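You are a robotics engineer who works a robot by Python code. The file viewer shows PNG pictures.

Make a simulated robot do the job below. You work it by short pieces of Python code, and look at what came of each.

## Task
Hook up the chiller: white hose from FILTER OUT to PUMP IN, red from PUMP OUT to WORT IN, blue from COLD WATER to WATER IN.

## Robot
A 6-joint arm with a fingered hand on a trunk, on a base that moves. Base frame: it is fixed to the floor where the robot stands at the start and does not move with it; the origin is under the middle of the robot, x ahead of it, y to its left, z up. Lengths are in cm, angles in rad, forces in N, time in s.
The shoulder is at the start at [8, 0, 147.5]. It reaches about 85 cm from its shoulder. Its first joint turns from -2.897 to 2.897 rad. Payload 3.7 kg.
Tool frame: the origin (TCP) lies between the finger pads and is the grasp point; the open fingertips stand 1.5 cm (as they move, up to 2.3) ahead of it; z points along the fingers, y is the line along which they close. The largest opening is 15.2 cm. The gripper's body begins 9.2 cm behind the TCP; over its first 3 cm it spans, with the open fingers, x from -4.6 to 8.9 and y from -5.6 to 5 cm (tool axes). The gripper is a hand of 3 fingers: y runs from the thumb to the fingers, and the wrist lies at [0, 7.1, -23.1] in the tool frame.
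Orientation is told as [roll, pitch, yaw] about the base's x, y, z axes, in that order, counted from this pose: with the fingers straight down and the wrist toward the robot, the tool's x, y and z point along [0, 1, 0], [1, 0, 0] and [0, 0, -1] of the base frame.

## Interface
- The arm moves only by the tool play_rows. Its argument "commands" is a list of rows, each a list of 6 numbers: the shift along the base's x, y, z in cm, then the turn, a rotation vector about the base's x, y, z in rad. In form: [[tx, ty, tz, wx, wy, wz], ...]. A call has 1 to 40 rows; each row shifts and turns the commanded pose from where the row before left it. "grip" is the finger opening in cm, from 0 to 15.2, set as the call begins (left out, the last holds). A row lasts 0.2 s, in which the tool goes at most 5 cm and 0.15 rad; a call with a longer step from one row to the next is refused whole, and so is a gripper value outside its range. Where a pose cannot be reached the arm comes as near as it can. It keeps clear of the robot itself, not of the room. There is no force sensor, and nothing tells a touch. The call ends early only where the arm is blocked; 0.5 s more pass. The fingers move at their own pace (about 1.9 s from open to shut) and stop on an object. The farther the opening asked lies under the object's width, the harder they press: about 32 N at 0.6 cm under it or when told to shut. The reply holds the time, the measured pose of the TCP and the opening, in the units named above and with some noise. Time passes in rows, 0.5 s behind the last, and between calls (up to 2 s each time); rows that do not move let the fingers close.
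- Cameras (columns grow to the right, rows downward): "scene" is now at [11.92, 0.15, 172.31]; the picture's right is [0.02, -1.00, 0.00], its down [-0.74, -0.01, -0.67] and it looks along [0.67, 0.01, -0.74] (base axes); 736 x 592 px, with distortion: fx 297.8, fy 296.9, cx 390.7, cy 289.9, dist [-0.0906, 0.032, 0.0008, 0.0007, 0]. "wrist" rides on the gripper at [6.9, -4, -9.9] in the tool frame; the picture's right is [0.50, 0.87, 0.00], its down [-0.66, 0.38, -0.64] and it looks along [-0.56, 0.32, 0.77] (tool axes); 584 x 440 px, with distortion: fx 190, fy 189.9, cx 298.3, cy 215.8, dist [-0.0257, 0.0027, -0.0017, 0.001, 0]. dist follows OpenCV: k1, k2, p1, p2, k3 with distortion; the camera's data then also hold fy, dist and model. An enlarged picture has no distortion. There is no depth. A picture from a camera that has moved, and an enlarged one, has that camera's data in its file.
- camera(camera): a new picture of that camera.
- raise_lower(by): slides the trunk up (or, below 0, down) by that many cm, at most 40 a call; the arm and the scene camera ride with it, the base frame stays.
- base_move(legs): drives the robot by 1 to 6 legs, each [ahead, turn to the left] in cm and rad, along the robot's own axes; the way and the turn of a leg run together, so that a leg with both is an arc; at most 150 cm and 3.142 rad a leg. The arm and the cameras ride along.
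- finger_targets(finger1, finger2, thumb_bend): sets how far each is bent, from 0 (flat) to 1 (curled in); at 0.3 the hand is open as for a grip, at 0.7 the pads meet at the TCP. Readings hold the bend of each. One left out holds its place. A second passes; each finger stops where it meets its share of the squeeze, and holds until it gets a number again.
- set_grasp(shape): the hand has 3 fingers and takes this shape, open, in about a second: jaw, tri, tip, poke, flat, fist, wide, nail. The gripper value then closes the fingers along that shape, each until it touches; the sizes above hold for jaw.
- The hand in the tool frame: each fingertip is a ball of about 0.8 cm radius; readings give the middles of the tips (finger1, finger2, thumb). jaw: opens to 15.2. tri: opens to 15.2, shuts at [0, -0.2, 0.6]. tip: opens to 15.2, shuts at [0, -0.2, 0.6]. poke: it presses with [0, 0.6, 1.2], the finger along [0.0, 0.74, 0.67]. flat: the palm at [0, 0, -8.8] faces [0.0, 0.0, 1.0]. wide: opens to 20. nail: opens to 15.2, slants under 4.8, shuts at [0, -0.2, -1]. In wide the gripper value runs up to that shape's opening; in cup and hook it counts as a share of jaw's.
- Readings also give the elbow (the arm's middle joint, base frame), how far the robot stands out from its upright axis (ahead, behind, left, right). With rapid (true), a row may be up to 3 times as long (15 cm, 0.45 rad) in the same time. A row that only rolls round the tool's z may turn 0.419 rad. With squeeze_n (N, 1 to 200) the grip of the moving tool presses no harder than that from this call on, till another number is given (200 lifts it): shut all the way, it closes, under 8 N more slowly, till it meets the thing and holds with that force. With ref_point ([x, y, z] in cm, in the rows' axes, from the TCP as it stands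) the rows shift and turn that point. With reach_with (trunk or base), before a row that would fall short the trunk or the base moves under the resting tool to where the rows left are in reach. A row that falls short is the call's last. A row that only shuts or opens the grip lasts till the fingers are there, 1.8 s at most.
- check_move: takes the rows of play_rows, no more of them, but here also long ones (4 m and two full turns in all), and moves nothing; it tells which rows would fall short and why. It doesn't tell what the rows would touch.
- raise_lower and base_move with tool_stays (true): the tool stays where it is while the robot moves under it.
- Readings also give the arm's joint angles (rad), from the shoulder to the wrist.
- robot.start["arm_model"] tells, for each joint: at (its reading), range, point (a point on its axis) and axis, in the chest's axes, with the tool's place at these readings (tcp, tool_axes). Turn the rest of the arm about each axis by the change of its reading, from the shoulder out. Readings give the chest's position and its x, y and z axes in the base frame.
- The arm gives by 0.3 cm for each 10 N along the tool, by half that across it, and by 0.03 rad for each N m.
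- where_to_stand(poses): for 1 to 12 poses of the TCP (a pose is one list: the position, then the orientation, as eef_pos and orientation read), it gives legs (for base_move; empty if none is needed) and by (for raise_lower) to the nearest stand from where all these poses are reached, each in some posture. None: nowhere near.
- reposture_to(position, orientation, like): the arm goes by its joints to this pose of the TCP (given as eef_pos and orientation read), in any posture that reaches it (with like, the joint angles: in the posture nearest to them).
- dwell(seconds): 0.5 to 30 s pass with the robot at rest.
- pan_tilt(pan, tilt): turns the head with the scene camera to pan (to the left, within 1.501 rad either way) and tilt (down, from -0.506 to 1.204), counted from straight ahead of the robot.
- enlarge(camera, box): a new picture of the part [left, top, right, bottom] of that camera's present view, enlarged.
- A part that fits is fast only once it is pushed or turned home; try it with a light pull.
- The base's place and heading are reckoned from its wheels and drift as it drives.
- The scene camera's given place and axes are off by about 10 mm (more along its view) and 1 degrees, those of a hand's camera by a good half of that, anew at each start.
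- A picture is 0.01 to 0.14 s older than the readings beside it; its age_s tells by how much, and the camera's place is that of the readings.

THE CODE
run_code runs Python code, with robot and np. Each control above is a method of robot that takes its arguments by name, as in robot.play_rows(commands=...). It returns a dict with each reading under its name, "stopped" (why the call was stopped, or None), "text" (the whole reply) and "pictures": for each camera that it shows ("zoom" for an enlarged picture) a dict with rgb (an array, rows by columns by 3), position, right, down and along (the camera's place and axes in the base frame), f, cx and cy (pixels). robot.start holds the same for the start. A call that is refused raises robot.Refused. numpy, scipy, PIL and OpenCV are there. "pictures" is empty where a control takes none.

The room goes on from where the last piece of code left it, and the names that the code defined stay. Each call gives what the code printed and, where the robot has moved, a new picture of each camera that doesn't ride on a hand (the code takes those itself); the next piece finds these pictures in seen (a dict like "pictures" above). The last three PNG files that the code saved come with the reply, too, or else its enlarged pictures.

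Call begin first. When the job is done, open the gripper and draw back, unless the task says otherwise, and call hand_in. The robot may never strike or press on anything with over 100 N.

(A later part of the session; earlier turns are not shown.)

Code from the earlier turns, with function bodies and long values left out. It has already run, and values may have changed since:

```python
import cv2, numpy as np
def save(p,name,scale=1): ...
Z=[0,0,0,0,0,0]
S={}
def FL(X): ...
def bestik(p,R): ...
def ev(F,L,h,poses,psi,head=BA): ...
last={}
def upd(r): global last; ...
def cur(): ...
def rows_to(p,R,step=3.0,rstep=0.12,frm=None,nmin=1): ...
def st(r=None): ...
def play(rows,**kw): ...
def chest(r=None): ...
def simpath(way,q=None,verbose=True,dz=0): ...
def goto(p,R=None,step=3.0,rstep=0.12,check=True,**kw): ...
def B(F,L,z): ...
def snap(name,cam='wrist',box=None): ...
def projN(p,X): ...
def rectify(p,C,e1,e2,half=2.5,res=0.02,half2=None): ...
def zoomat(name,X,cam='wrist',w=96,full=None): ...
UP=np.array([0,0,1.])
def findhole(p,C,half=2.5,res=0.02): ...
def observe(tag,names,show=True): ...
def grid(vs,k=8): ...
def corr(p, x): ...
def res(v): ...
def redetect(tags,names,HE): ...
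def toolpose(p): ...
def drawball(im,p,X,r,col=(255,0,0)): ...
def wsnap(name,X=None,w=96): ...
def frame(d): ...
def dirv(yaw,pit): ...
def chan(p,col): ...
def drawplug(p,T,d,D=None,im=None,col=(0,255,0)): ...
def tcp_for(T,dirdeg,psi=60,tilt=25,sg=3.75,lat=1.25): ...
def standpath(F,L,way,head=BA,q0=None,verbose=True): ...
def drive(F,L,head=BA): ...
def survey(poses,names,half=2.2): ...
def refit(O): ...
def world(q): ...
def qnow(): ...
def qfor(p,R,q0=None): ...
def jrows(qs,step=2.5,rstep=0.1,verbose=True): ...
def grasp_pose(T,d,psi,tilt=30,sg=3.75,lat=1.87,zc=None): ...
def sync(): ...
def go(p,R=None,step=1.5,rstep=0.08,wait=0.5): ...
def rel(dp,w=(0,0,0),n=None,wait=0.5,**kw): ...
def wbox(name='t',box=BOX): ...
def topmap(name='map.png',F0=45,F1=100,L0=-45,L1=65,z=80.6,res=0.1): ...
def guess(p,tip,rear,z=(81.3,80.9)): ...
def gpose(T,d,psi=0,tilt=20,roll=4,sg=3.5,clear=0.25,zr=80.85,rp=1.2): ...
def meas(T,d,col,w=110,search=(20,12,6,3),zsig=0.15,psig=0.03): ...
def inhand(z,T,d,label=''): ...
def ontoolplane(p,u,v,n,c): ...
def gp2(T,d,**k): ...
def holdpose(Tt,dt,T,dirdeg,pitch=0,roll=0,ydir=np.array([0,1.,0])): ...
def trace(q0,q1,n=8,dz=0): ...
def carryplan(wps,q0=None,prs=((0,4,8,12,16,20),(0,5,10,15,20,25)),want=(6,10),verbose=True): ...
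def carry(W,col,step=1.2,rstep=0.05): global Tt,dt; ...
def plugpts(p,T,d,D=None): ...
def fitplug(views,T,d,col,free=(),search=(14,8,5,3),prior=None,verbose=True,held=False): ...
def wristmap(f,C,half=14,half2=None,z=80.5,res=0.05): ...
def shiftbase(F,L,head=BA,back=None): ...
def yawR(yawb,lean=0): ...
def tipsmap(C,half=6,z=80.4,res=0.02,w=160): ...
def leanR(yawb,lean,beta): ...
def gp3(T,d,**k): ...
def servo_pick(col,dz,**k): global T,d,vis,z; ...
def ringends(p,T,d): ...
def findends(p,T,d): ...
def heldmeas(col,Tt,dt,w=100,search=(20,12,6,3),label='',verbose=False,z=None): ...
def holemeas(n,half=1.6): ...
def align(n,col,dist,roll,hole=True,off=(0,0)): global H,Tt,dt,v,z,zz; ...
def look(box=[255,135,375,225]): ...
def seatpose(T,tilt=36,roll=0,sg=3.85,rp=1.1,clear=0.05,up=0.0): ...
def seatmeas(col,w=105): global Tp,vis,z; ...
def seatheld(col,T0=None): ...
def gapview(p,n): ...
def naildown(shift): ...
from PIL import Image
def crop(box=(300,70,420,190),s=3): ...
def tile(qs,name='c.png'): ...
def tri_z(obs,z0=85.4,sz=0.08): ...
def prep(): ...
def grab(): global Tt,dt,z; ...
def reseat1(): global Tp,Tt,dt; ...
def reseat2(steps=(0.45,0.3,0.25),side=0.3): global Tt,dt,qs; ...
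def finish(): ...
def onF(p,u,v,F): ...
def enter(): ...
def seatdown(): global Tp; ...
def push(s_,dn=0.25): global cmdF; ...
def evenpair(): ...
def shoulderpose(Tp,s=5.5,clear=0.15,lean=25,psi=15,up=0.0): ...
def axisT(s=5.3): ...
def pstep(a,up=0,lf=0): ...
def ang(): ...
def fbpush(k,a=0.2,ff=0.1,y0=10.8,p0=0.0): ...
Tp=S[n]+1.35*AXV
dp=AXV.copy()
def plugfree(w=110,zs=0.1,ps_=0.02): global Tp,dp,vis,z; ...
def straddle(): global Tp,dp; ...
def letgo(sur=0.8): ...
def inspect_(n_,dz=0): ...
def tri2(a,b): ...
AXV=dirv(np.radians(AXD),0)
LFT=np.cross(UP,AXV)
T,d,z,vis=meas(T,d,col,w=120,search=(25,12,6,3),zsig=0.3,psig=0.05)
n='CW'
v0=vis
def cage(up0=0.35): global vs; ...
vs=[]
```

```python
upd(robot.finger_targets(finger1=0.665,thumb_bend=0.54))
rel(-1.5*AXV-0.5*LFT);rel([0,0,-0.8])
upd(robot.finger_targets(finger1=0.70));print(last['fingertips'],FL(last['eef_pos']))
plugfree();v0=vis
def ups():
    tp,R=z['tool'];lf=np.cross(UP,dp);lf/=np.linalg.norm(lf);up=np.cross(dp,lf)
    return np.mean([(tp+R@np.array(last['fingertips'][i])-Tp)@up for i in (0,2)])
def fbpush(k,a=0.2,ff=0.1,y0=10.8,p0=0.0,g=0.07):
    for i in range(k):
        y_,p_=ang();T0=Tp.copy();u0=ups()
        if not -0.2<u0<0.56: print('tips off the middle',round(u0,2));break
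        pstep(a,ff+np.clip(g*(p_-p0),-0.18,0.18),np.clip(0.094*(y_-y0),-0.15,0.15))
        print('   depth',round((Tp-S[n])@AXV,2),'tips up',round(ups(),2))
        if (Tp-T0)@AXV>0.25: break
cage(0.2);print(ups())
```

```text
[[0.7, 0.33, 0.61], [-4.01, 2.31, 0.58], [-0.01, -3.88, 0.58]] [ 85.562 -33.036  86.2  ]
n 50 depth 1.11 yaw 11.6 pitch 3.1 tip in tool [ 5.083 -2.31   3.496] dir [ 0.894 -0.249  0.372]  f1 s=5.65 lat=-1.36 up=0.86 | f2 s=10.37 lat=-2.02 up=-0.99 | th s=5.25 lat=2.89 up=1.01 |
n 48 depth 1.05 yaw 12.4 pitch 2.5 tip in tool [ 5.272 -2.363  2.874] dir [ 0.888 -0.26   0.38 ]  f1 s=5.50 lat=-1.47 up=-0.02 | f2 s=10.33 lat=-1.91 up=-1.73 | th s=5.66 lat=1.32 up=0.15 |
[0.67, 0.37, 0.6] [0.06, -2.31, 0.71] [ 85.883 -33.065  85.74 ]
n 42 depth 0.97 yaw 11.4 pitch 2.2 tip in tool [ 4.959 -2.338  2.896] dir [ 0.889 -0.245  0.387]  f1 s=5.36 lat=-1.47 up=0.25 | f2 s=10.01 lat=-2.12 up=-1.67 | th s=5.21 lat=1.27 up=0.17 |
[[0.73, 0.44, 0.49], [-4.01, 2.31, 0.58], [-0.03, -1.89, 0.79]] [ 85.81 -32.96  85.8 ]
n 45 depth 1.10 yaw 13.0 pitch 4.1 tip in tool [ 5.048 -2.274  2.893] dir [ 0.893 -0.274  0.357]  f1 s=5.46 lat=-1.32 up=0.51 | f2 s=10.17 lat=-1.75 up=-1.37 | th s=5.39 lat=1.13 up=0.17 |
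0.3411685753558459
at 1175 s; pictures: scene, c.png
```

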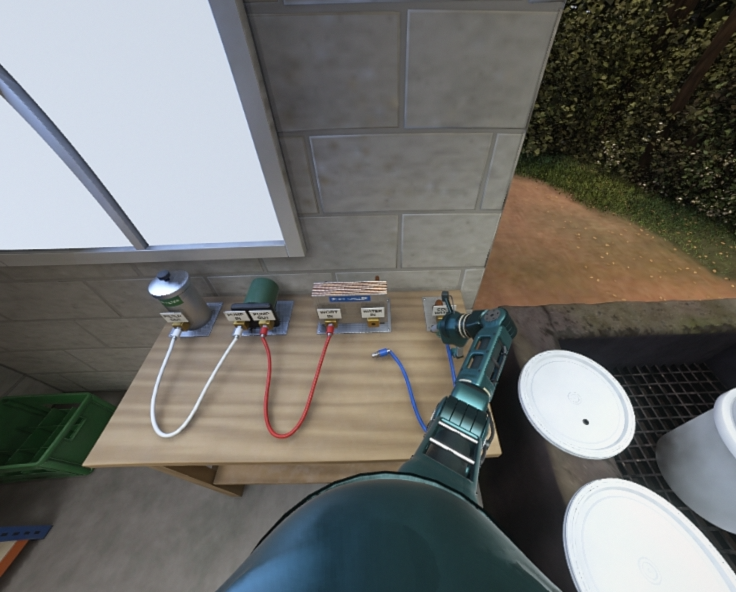

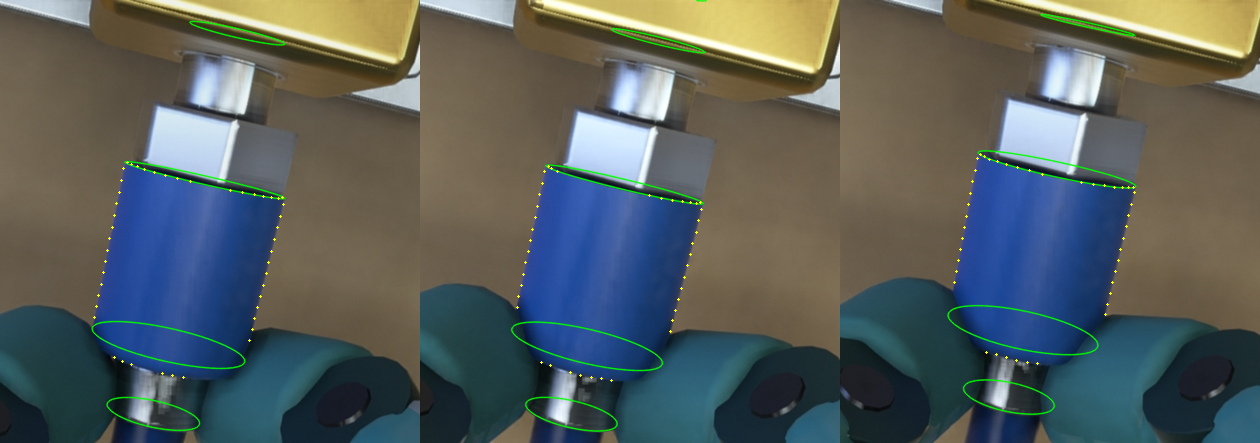

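```python
vs=[]
fbpush(4,a=0.22,ff=0.0,y0=11.2,p0=0.3)
tile([v[:,100:520] for v in vs],'v.png')
```

```text
[0.5, 0.26, 0.28] [0.02, -2.01, 0.67] [ 85.921 -32.746  85.68 ]
n 39 depth 1.05 yaw 10.1 pitch 1.2 tip in tool [ 4.913 -2.127  2.849] dir [ 0.89  -0.221  0.399]  f1 s=5.48 lat=-1.25 up=0.42 | f2 s=9.83 lat=-2.16 up=-1.80 | th s=5.25 lat=1.06 up=0.09 |
   depth 1.05 tips up 0.26
[0.47, 0.25, 0.43] [0.03, -2.03, 0.81] [ 85.993 -32.963  85.81 ]
n 41 depth 1.10 yaw 10.7 pitch 2.7 tip in tool [ 4.922 -2.179  2.91 ] dir [ 0.897 -0.233  0.376]  f1 s=5.49 lat=-1.23 up=0.45 | f2 s=9.93 lat=-2.10 up=-1.51 | th s=5.21 lat=1.09 up=0.15 |
   depth 1.1 tips up 0.3
[0.47, 0.25, 0.43] [0.03, -2.03, 0.81] [ 85.92  -32.919  85.93 ]
n 38 depth 1.13 yaw 10.8 pitch 1.9 tip in tool [ 4.896 -2.188  2.95 ] dir [ 0.894 -0.235  0.382]  f1 s=5.49 lat=-1.23 up=0.46 | f2 s=9.92 lat=-2.09 up=-1.53 | th s=5.20 lat=1.08 up=0.16 |
   depth 1.13 tips up 0.31
[0.47, 0.25, 0.43] [0.03, -2.03, 0.81] [ 86.121 -32.987  85.95 ]
n 42 depth 1.23 yaw 11.3 pitch 1.3 tip in tool [ 4.865 -2.212  2.971] dir [ 0.889 -0.239  0.39 ]  f1 s=5.49 lat=-1.24 up=0.44 | f2 s=9.91 lat=-2.07 up=-1.59 | th s=5.19 lat=1.08 up=0.14 |
   depth 1.23 tips up 0.29
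at 1179 s; pictures: scene, v.png
```

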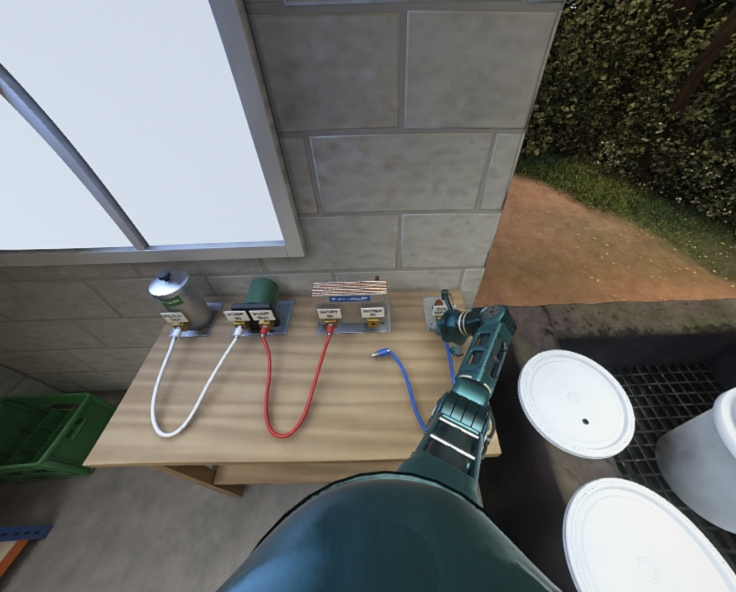

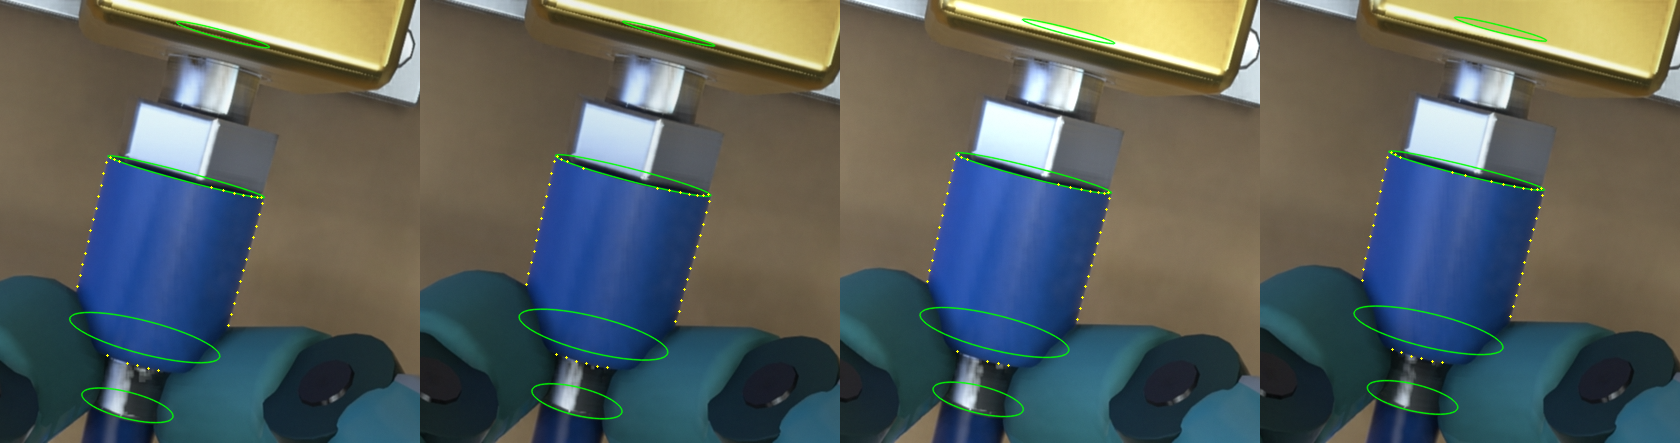

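```python
vs=[]
fbpush(2,a=0.2,ff=0.03,y0=11.1,p0=0.0)
tile([v[:,100:520] for v in vs],'v.png')
```

```text
[0.44, 0.32, 0.33] [-0.04, -1.96, 0.72] [ 86.258 -32.849  86.09 ]
n 40 depth 1.38 yaw 11.0 pitch -0.4 tip in tool [ 4.794 -2.181  3.012] dir [ 0.879 -0.232  0.416]  f1 s=5.52 lat=-1.31 up=0.43 | f2 s=9.79 lat=-2.10 up=-1.80 | th s=5.26 lat=1.02 up=0.11 |
   depth 1.38 tips up 0.27
[0.44, 0.32, 0.33] [-0.04, -1.96, 0.72] [ 86.369 -32.911  86.11 ]
n 40 depth 1.29 yaw 11.2 pitch -0.2 tip in tool [ 4.794 -2.198  2.99 ] dir [ 0.88  -0.236  0.412]  f1 s=5.52 lat=-1.30 up=0.43 | f2 s=9.81 lat=-2.08 up=-1.78 | th s=5.25 lat=1.02 up=0.12 |
   depth 1.29 tips up 0.27
at 1181 s; pictures: scene, v.png
```

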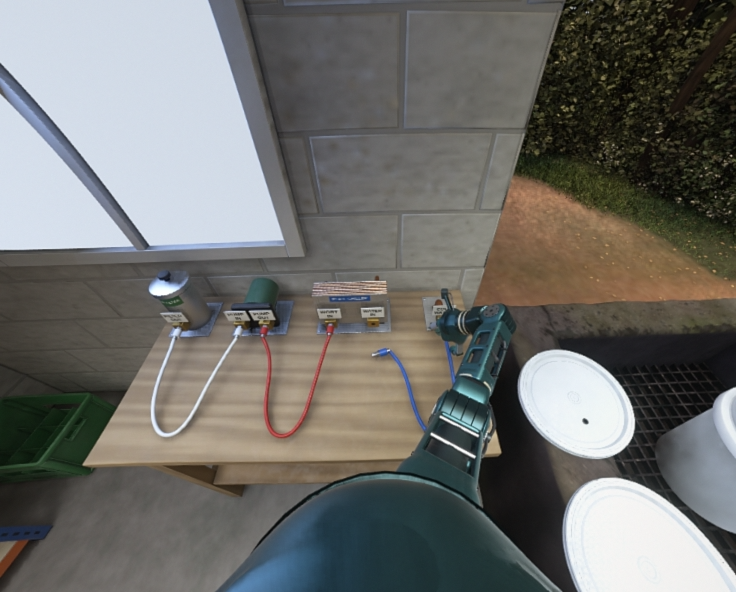

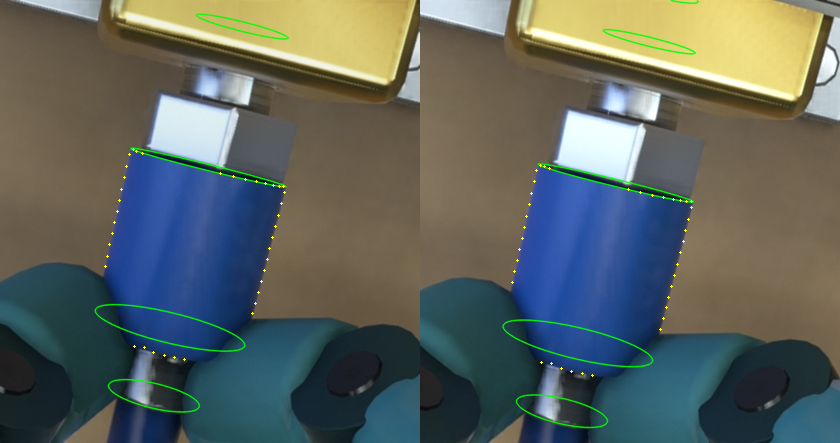

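```python
vs=[]
fbpush(2,a=0.15,ff=0.03,y0=11.1,p0=0.0)
tile([v[:,100:520] for v in vs],'v.png')
```

```text
[0.44, 0.32, 0.33] [-0.04, -1.96, 0.72] [ 86.565 -32.947  86.12 ]
n 39 depth 1.66 yaw 11.2 pitch -0.4 tip in tool [ 4.791 -2.187  3.029] dir [ 0.878 -0.235  0.416]  f1 s=5.53 lat=-1.29 up=0.45 | f2 s=9.81 lat=-2.08 up=-1.78 | th s=5.26 lat=1.03 up=0.13 |
   depth 1.66 tips up 0.29
at 1182 s; pictures: scene, v.png
```

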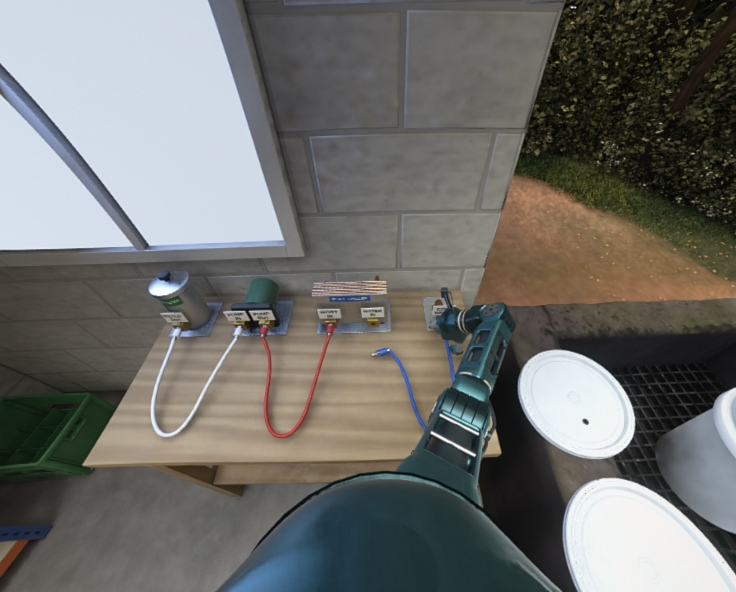

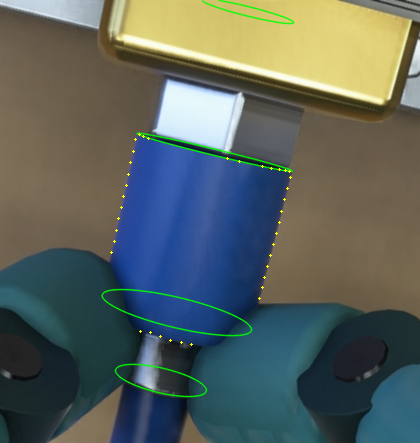

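```python
qCW=letgo(0.75)
rel([0,0,2.5]-2*AXV)
go(B(76,-19,90),yawR(-105,14),step=2.5)
f=wsnap('f');save(f,'w0.png',2)
save(wristmap(f,B(76,-20,80.5),half=16,half2=17,z=80.5,res=0.04),'m.png')
```

```text
[ 86.522 -32.959  86.09 ]
[ 86.593 -32.85   85.97 ]
at [ 76.018 -18.91   90.094] err [0.018 0.09  0.094] [0.057 0.111 0.299] None
at 1193 s; pictures: scene, v.png, w0.png, m.png
```

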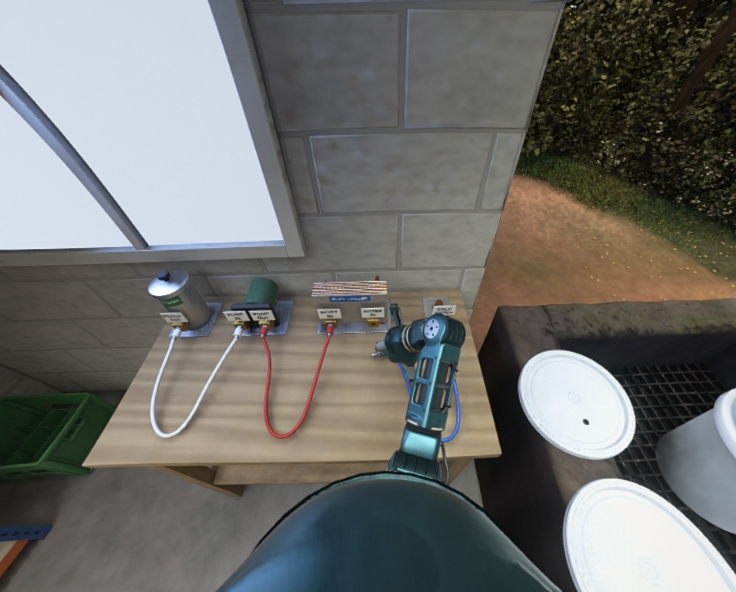

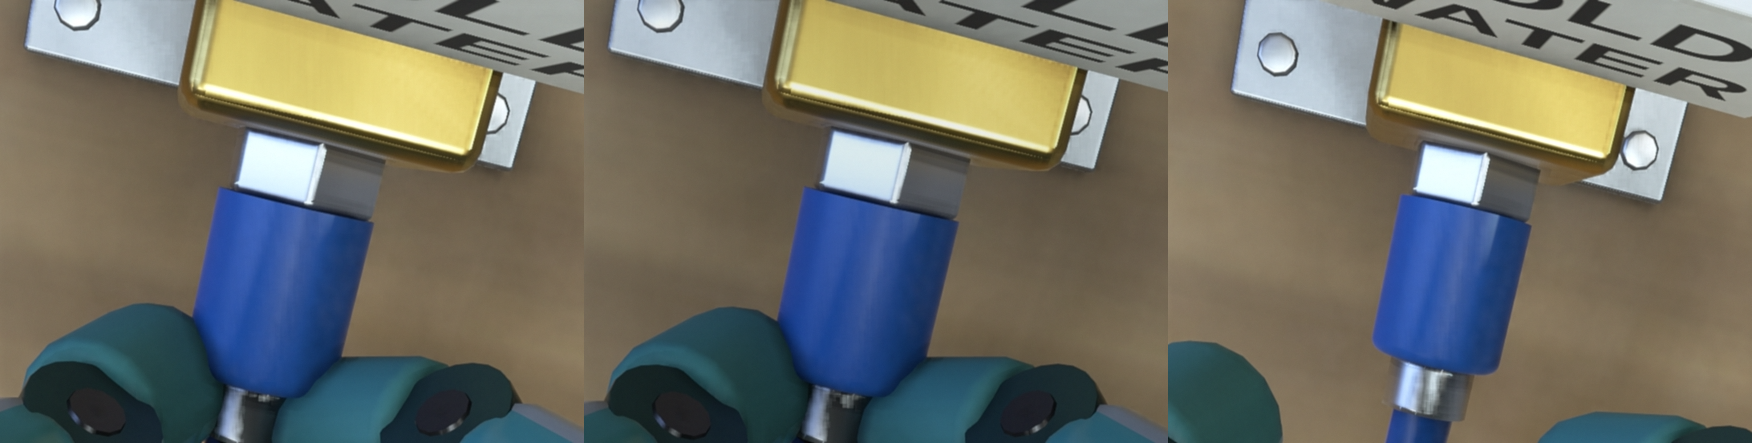

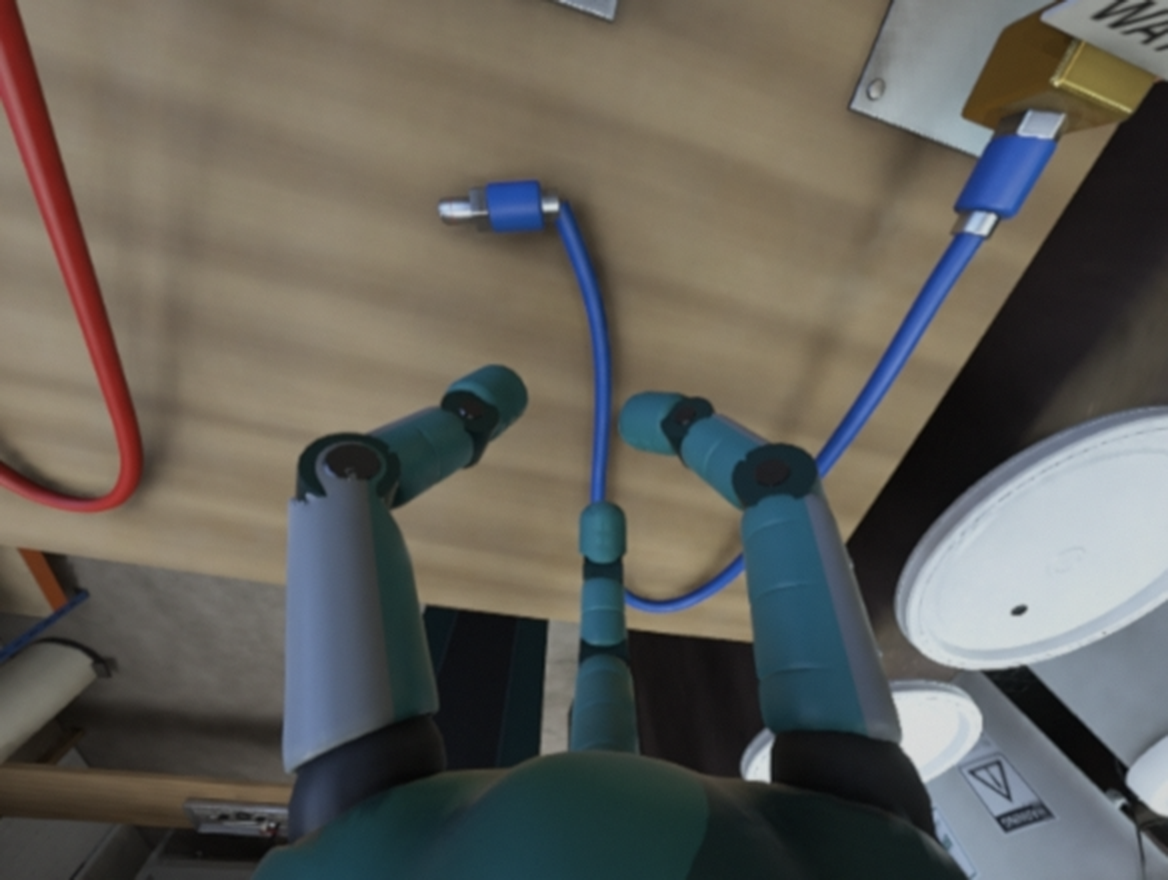

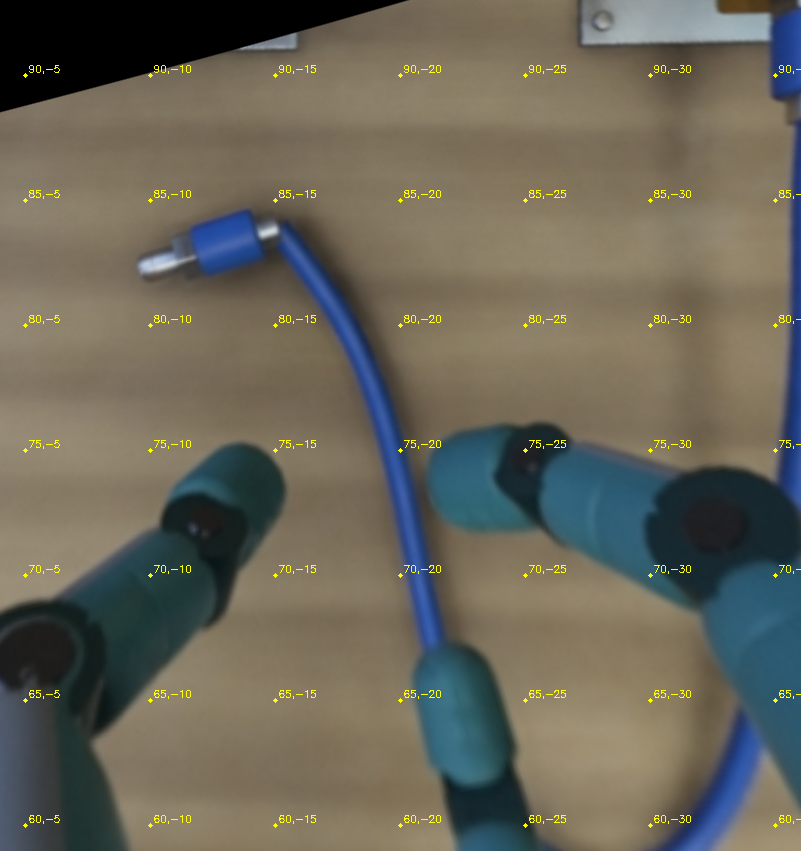

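```python
upd(robot.raise_lower(by=5.5,tool_stays=True));print(chest()[0])
upd(robot.set_grasp(shape='nail')); play([Z]*3,grip=2.9);print(last['fingertips'])
Rn=leanR(-77,3,193)
th=-Rn[:,1];th[2]=0;th/=np.linalg.norm(th)
C=B(75,-19.75,80.4)
pt=C-0.7*th;pt[2]=83.7
simpath([(pt,Rn),(pt-[0,0,3.9],Rn),(pt+[0,0,4],leanR(-85,6,185)),(B(75.5,-17,88),leanR(-88,6,185)),(B(70,-17,80.2),leanR(-88,6,185))])
go(pt+[0,0,1.3],leanR(-85,6,185));go(pt,Rn)
im,f=tipsmap(C,6,z=80.4,w=200);save(im,'m.png')
```

```text
[ 27.09 -10.07 139.29]
[[1.95, 1.07, -0.97], [-1.95, 1.14, -0.98], [-0.05, -2.26, -0.93]]
   [77.6 -6.4 83.7] [ 0.285  0.466  0.     1.1    0.647 -1.853  1.129] minmargin 0.15 sing 1.71 True
   [77.6 -6.4 79.8] [ 0.285  0.503  0.     0.883  0.624 -1.708  1.02 ] minmargin 0.22 sing 1.71 True
   [77.6 -6.4 87.7] [ 0.302  0.389  0.     1.376  0.718 -1.892  1.33 ] minmargin 0.12 sing 1.79 True
   [77.3 -3.  88. ] [ 0.224  0.36   0.     1.431  0.731 -1.828  1.451] minmargin 0.15 sing 1.83 True
   [71.9 -4.  80.2] [ 0.258  0.196  0.     1.378  0.703 -1.687  1.28 ] minmargin 0.21 sing 1.69 True
at [ 75.196 -20.412  84.986] err [ 0.039  0.021 -0.014] [-0.193 -0.201 -0.382] None
at [ 75.03  -20.491  83.58 ] err [-0.127 -0.059 -0.12 ] [0.331 0.532 0.34 ] None
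at 1201 s; pictures: scene, m.png
```

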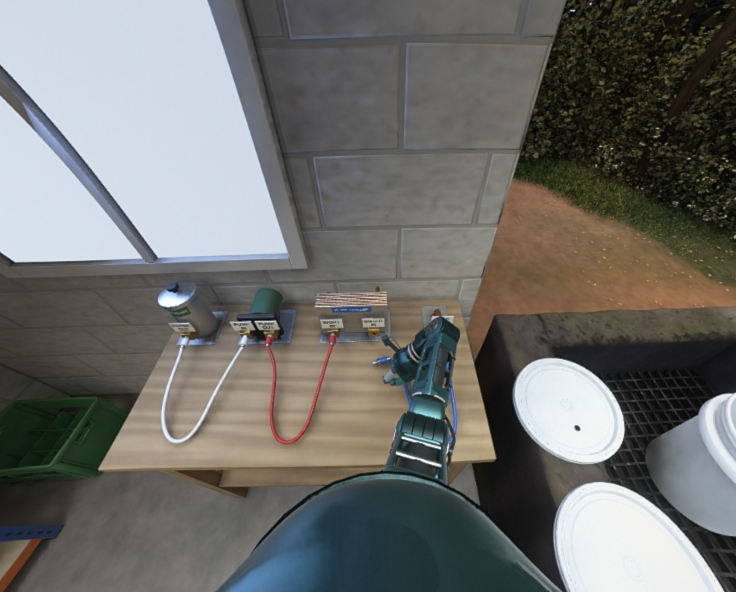

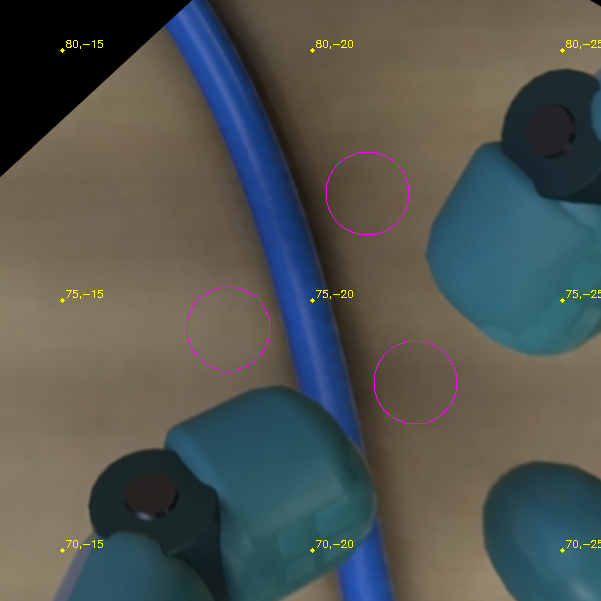

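```python
tp,R=sync()
print(FL(tp), last['eef_pos'], last.get('orientation'), chest())
im=crop((0,0,584,440),1.6)
```

```text
[ 75.03  -20.491  83.58 ] [77.57, -6.47, 83.62] [0.047, 0.009, -1.155] (array([ 27.21, -10.16, 139.19]), array([[ 0.984, -0.178,  0.   ],
       [ 0.178,  0.984,  0.   ],
       [-0.   ,  0.   ,  1.   ]]))
at 1201 s; pictures: none, as the robot has not moved
```

```python
Image.fromarray(im).save('c.png')
print(last['fingertips'], th, FL(S['WA']))
```

```text
[[1.95, 1.07, -0.97], [-1.95, 1.14, -0.98], [-0.05, -2.26, -0.93]] [-0.399  0.917  0.   ] [ 90.429 -10.546  85.457]
at 1201 s; pictures: c.png
```

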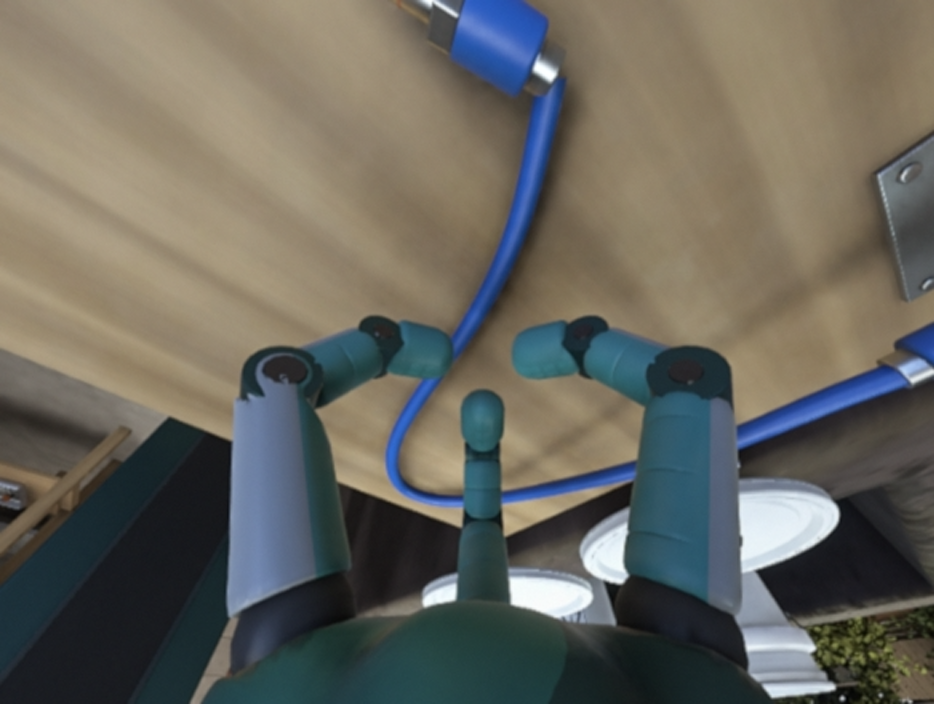

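```python
tp,R=sync();zz_=0.5*(tp[2]+last['eef_pos'][2]); rel([0,0,81.3-zz_]);a=crop((200,130,400,330),3)
tp,R=sync();zz_=0.5*(tp[2]+last['eef_pos'][2]); rel([0,0,80.35-zz_]);b=crop((200,130,400,330),3)
print(FL(last['eef_pos']),last['fingertips'],last['stopped'])
tile([a,b])
```

```text
[ 75.202 -20.345  80.28 ] [[1.95, 1.07, -0.97], [-1.95, 1.14, -0.98], [-0.05, -2.26, -0.93]] None
at 1204 s; pictures: scene, c.png
```

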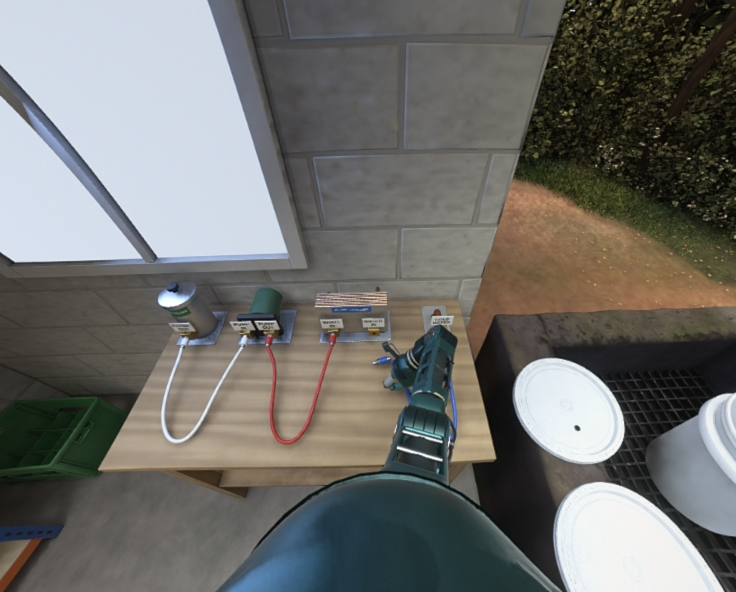

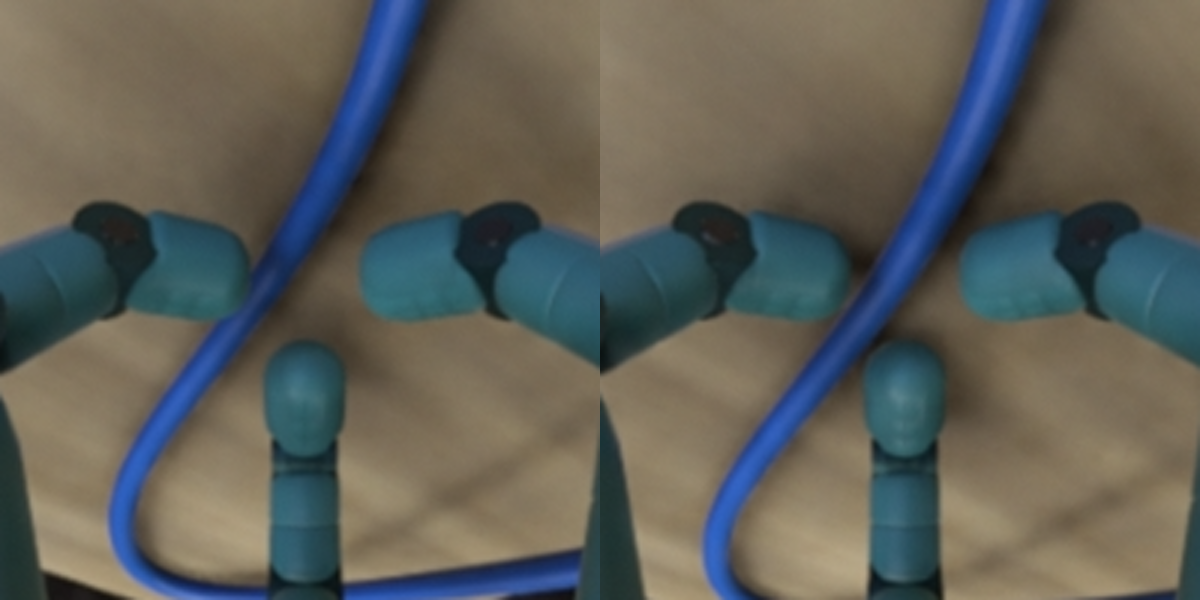

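```python
rel([0,0,-0.35]);print(FL(last['eef_pos']),last['fingertips'],last['stopped'])
play([Z]*2,grip=0,squeeze_n=10);upd(robot.dwell(seconds=0.6));print(last['fingertips'],last.get('opening'))
a=crop((200,130,400,330),3)
play([[0,0,0.8,0,0,0]]*3);print(FL(last['eef_pos']),last['fingertips'])
b=crop((200,130,400,330),3)
tile([a,b])
```

```text
[ 75.282 -20.462  80.12 ] [[1.95, 1.07, -0.97], [-1.95, 1.14, -0.98], [-0.05, -2.26, -0.93]] None
[[1.02, 0.57, -1.0], [-1.06, 0.61, -0.99], [0.03, -1.51, -0.9]] None
[ 75.222 -20.512  82.35 ] [[1.02, 0.57, -1.0], [-0.95, 0.6, -0.98], [0.03, -1.51, -0.9]]
at 1208 s; pictures: scene, c.png
```

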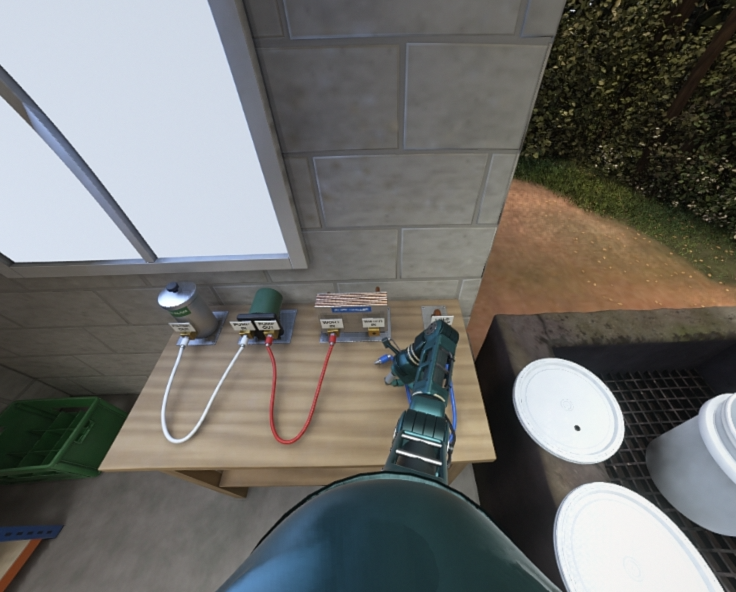

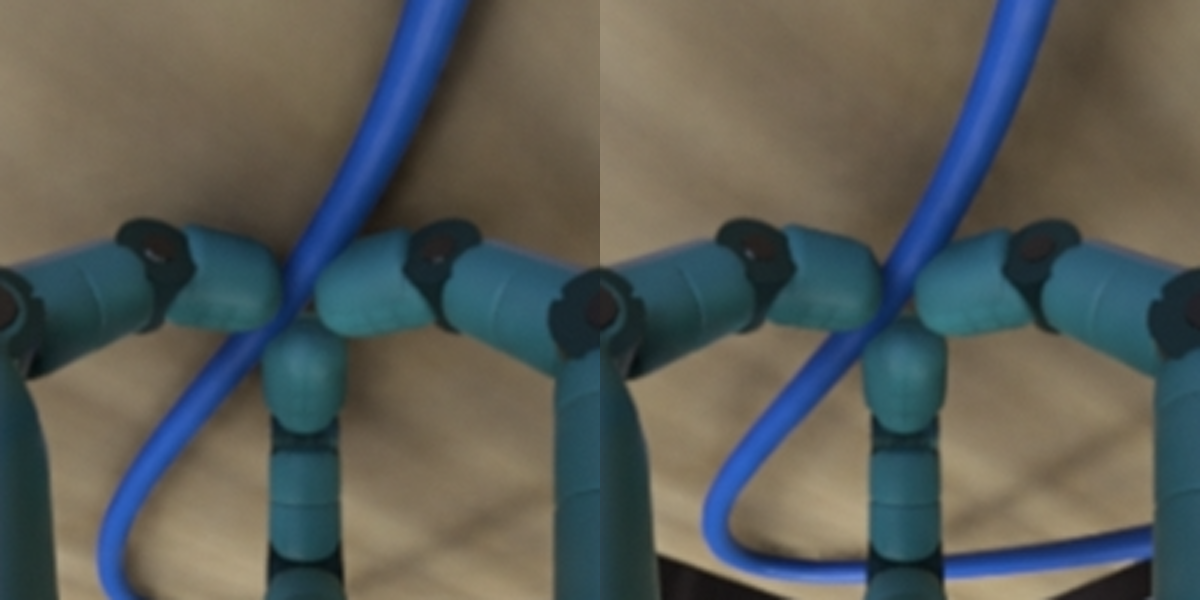

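```python
go(B(75.5,-19,86),leanR(-82,5,190),step=0.8,rstep=0.04);a=crop((150,0,500,300),2)
go(B(75.5,-17,88),leanR(-88,6,185),step=0.8,rstep=0.04);b=crop((150,0,500,300),2)
print(FL(last['eef_pos']),last['fingertips'],last['stopped'])
tile([a,b])
```

```text
at [ 75.46  -19.11   85.901] err [-0.04  -0.11  -0.099] [-0.399 -0.047  0.122] None
at [ 75.471 -16.745  88.042] err [-0.029  0.255  0.042] [ 0.274  0.118 -0.115] None
[ 75.418 -16.927  88.04 ] [[1.02, 0.57, -1.0], [-0.95, 0.6, -0.98], [0.03, -1.51, -0.9]] None
at 1212 s; pictures: scene, c.png
```

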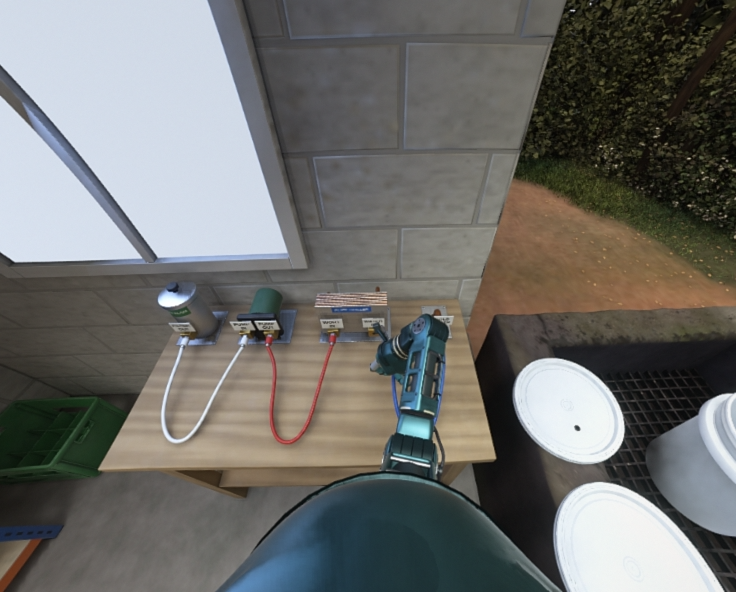

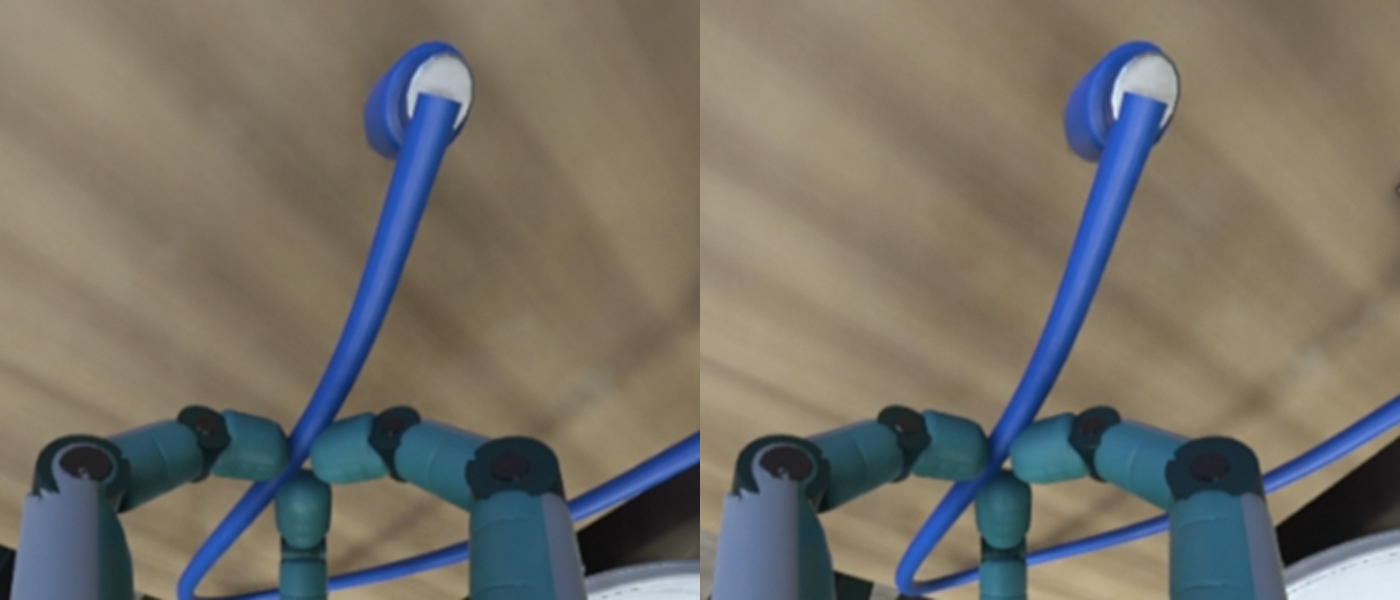

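```python
Rl=leanR(-88,6,185)
ims=[]
for zz_ in (86.5,85.7,85.0):
    go(B(75.3,-17,zz_),Rl,step=0.6);ims.append(crop((290,0,450,150),2.5))
tile(ims)
```

```text
at [ 75.494 -17.208  86.606] err [ 0.194 -0.208  0.106] [-0.291 -0.344 -0.073] None
at [ 75.089 -16.901  85.587] err [-0.211  0.099 -0.113] [0.285 0.18  0.048] None
at [ 75.469 -17.149  85.144] err [ 0.169 -0.149  0.144] [-0.223  0.18   0.065] None
at 1217 s; pictures: scene, c.png
```

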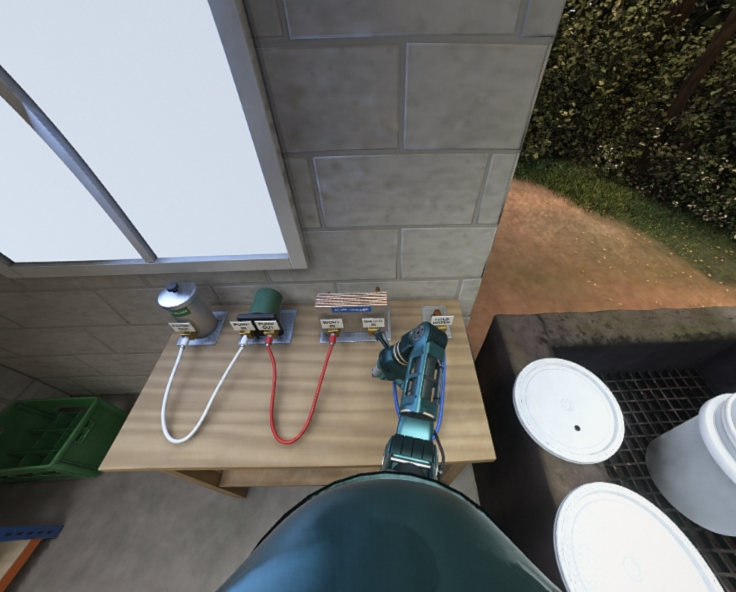

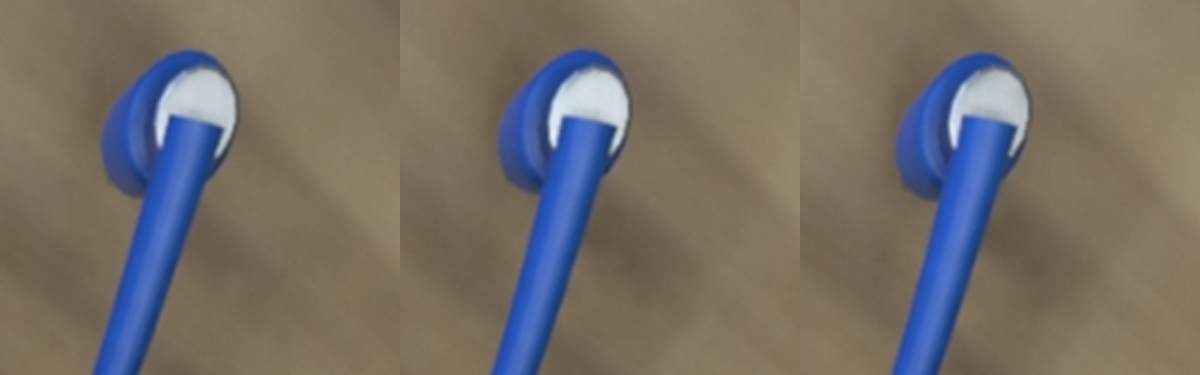

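```python
ims=[]
for zz_ in (84.5,83.9):
    go(B(75.1,-17,zz_),Rl,step=0.6);ims.append(crop((290,0,450,150),2.5))
tile(ims)
```

```text
at [ 74.97  -16.96   84.364] err [-0.13   0.04  -0.136] [ 0.308 -0.239  0.137] None
at [ 75.057 -16.804  83.956] err [-0.043  0.196  0.056] [-0.226  0.002 -0.272] None
at 1220 s; pictures: scene, c.png
```

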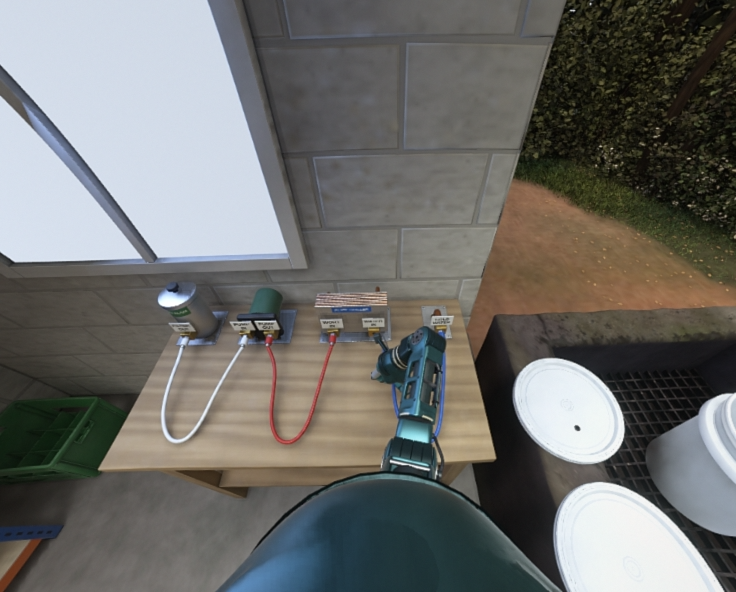

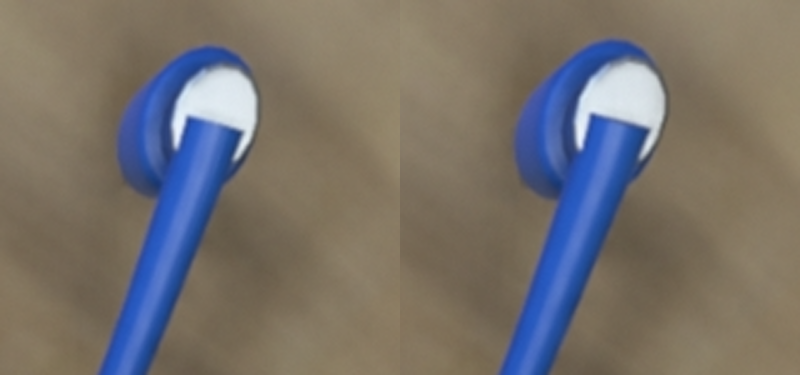

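```python
ims=[]
for b_,zz_ in ((1.8,83.8),(3.5,83.1),(4.9,81.8),(5.6,80.8)):
    go(B(75.1-b_,-17,zz_),Rl,step=0.6);ims.append(crop((250,0,450,200),1.8))
tile(ims)
```

```text
at [ 73.3   -17.028  83.689] err [-0.    -0.028 -0.111] [-0.256  0.113 -0.253] None
at [ 71.731 -17.218  83.016] err [ 0.131 -0.218 -0.084] [0.255 0.148 0.155] None
at [ 70.05  -16.98   81.774] err [-0.15   0.02  -0.026] [ 0.324 -0.224  0.246] None
at [ 69.731 -16.977  80.938] err [0.231 0.023 0.138] [-0.29  -0.332 -0.038] None
at 1226 s; pictures: scene, c.png
```

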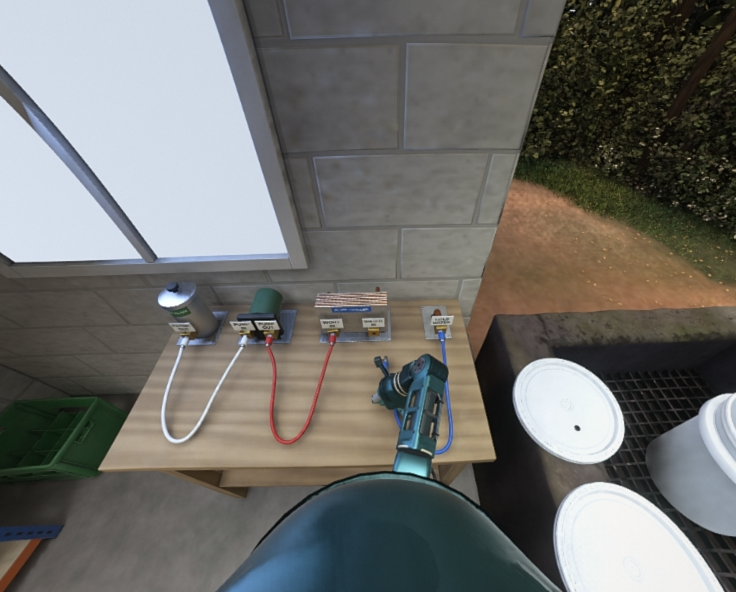

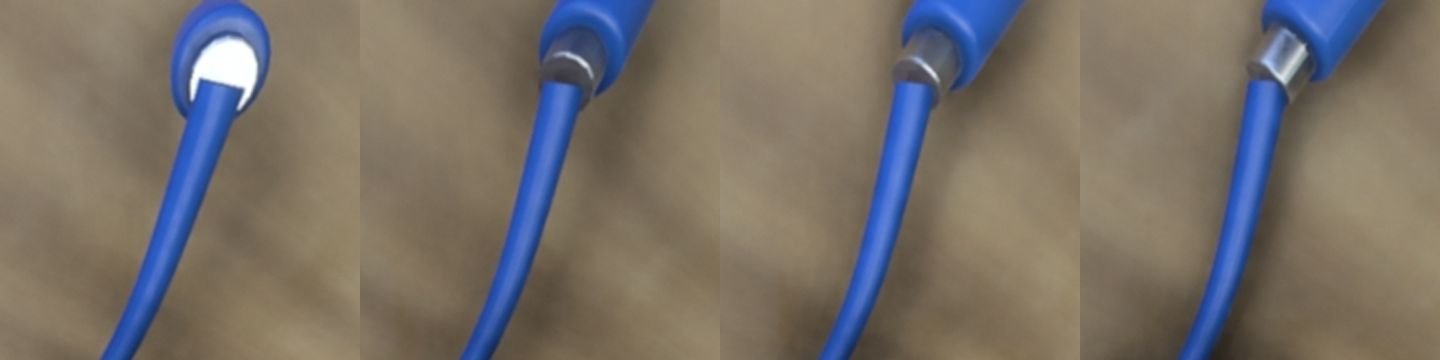

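```python
go(B(69.4,-17,80.35),Rl,step=0.5)
play([Z]*4,grip=4.2);print(last['fingertips'])
simpath([(B(69.4,-17,83),Rl),(B(72,-17,89),yawR(-95,18))])
go(B(69.4,-17,83),Rl,step=0.8)
go(B(72,-17,89),yawR(-95,18),step=1.5)
save(robot.camera(camera='wrist')['pictures']['wrist']['rgb'],'c.png')
```

```text
at [ 69.231 -17.047  80.367] err [-0.169 -0.047  0.017] [-0.201  0.327  0.128] None
[[1.41, 0.86, -1.08], [-1.49, 1.01, -1.16], [0.01, -2.47, -1.15]]
   [71.3 -4.1 83. ] [ 0.262  0.176  0.     1.511  0.714 -1.775  1.351] minmargin 0.23 sing 1.78 True
   [73.9 -3.6 89. ] [ 0.279  0.103  0.     1.792  0.778 -1.703  1.446] minmargin 0.25 sing 1.7 True
at [ 69.329 -16.93   83.033] err [-0.071  0.07   0.033] [-0.105  0.261 -0.027] None
at [ 71.973 -17.132  89.002] err [-0.027 -0.132  0.002] [ 0.072 -0.002  0.061] None
at 1233 s; pictures: scene, c.png
```

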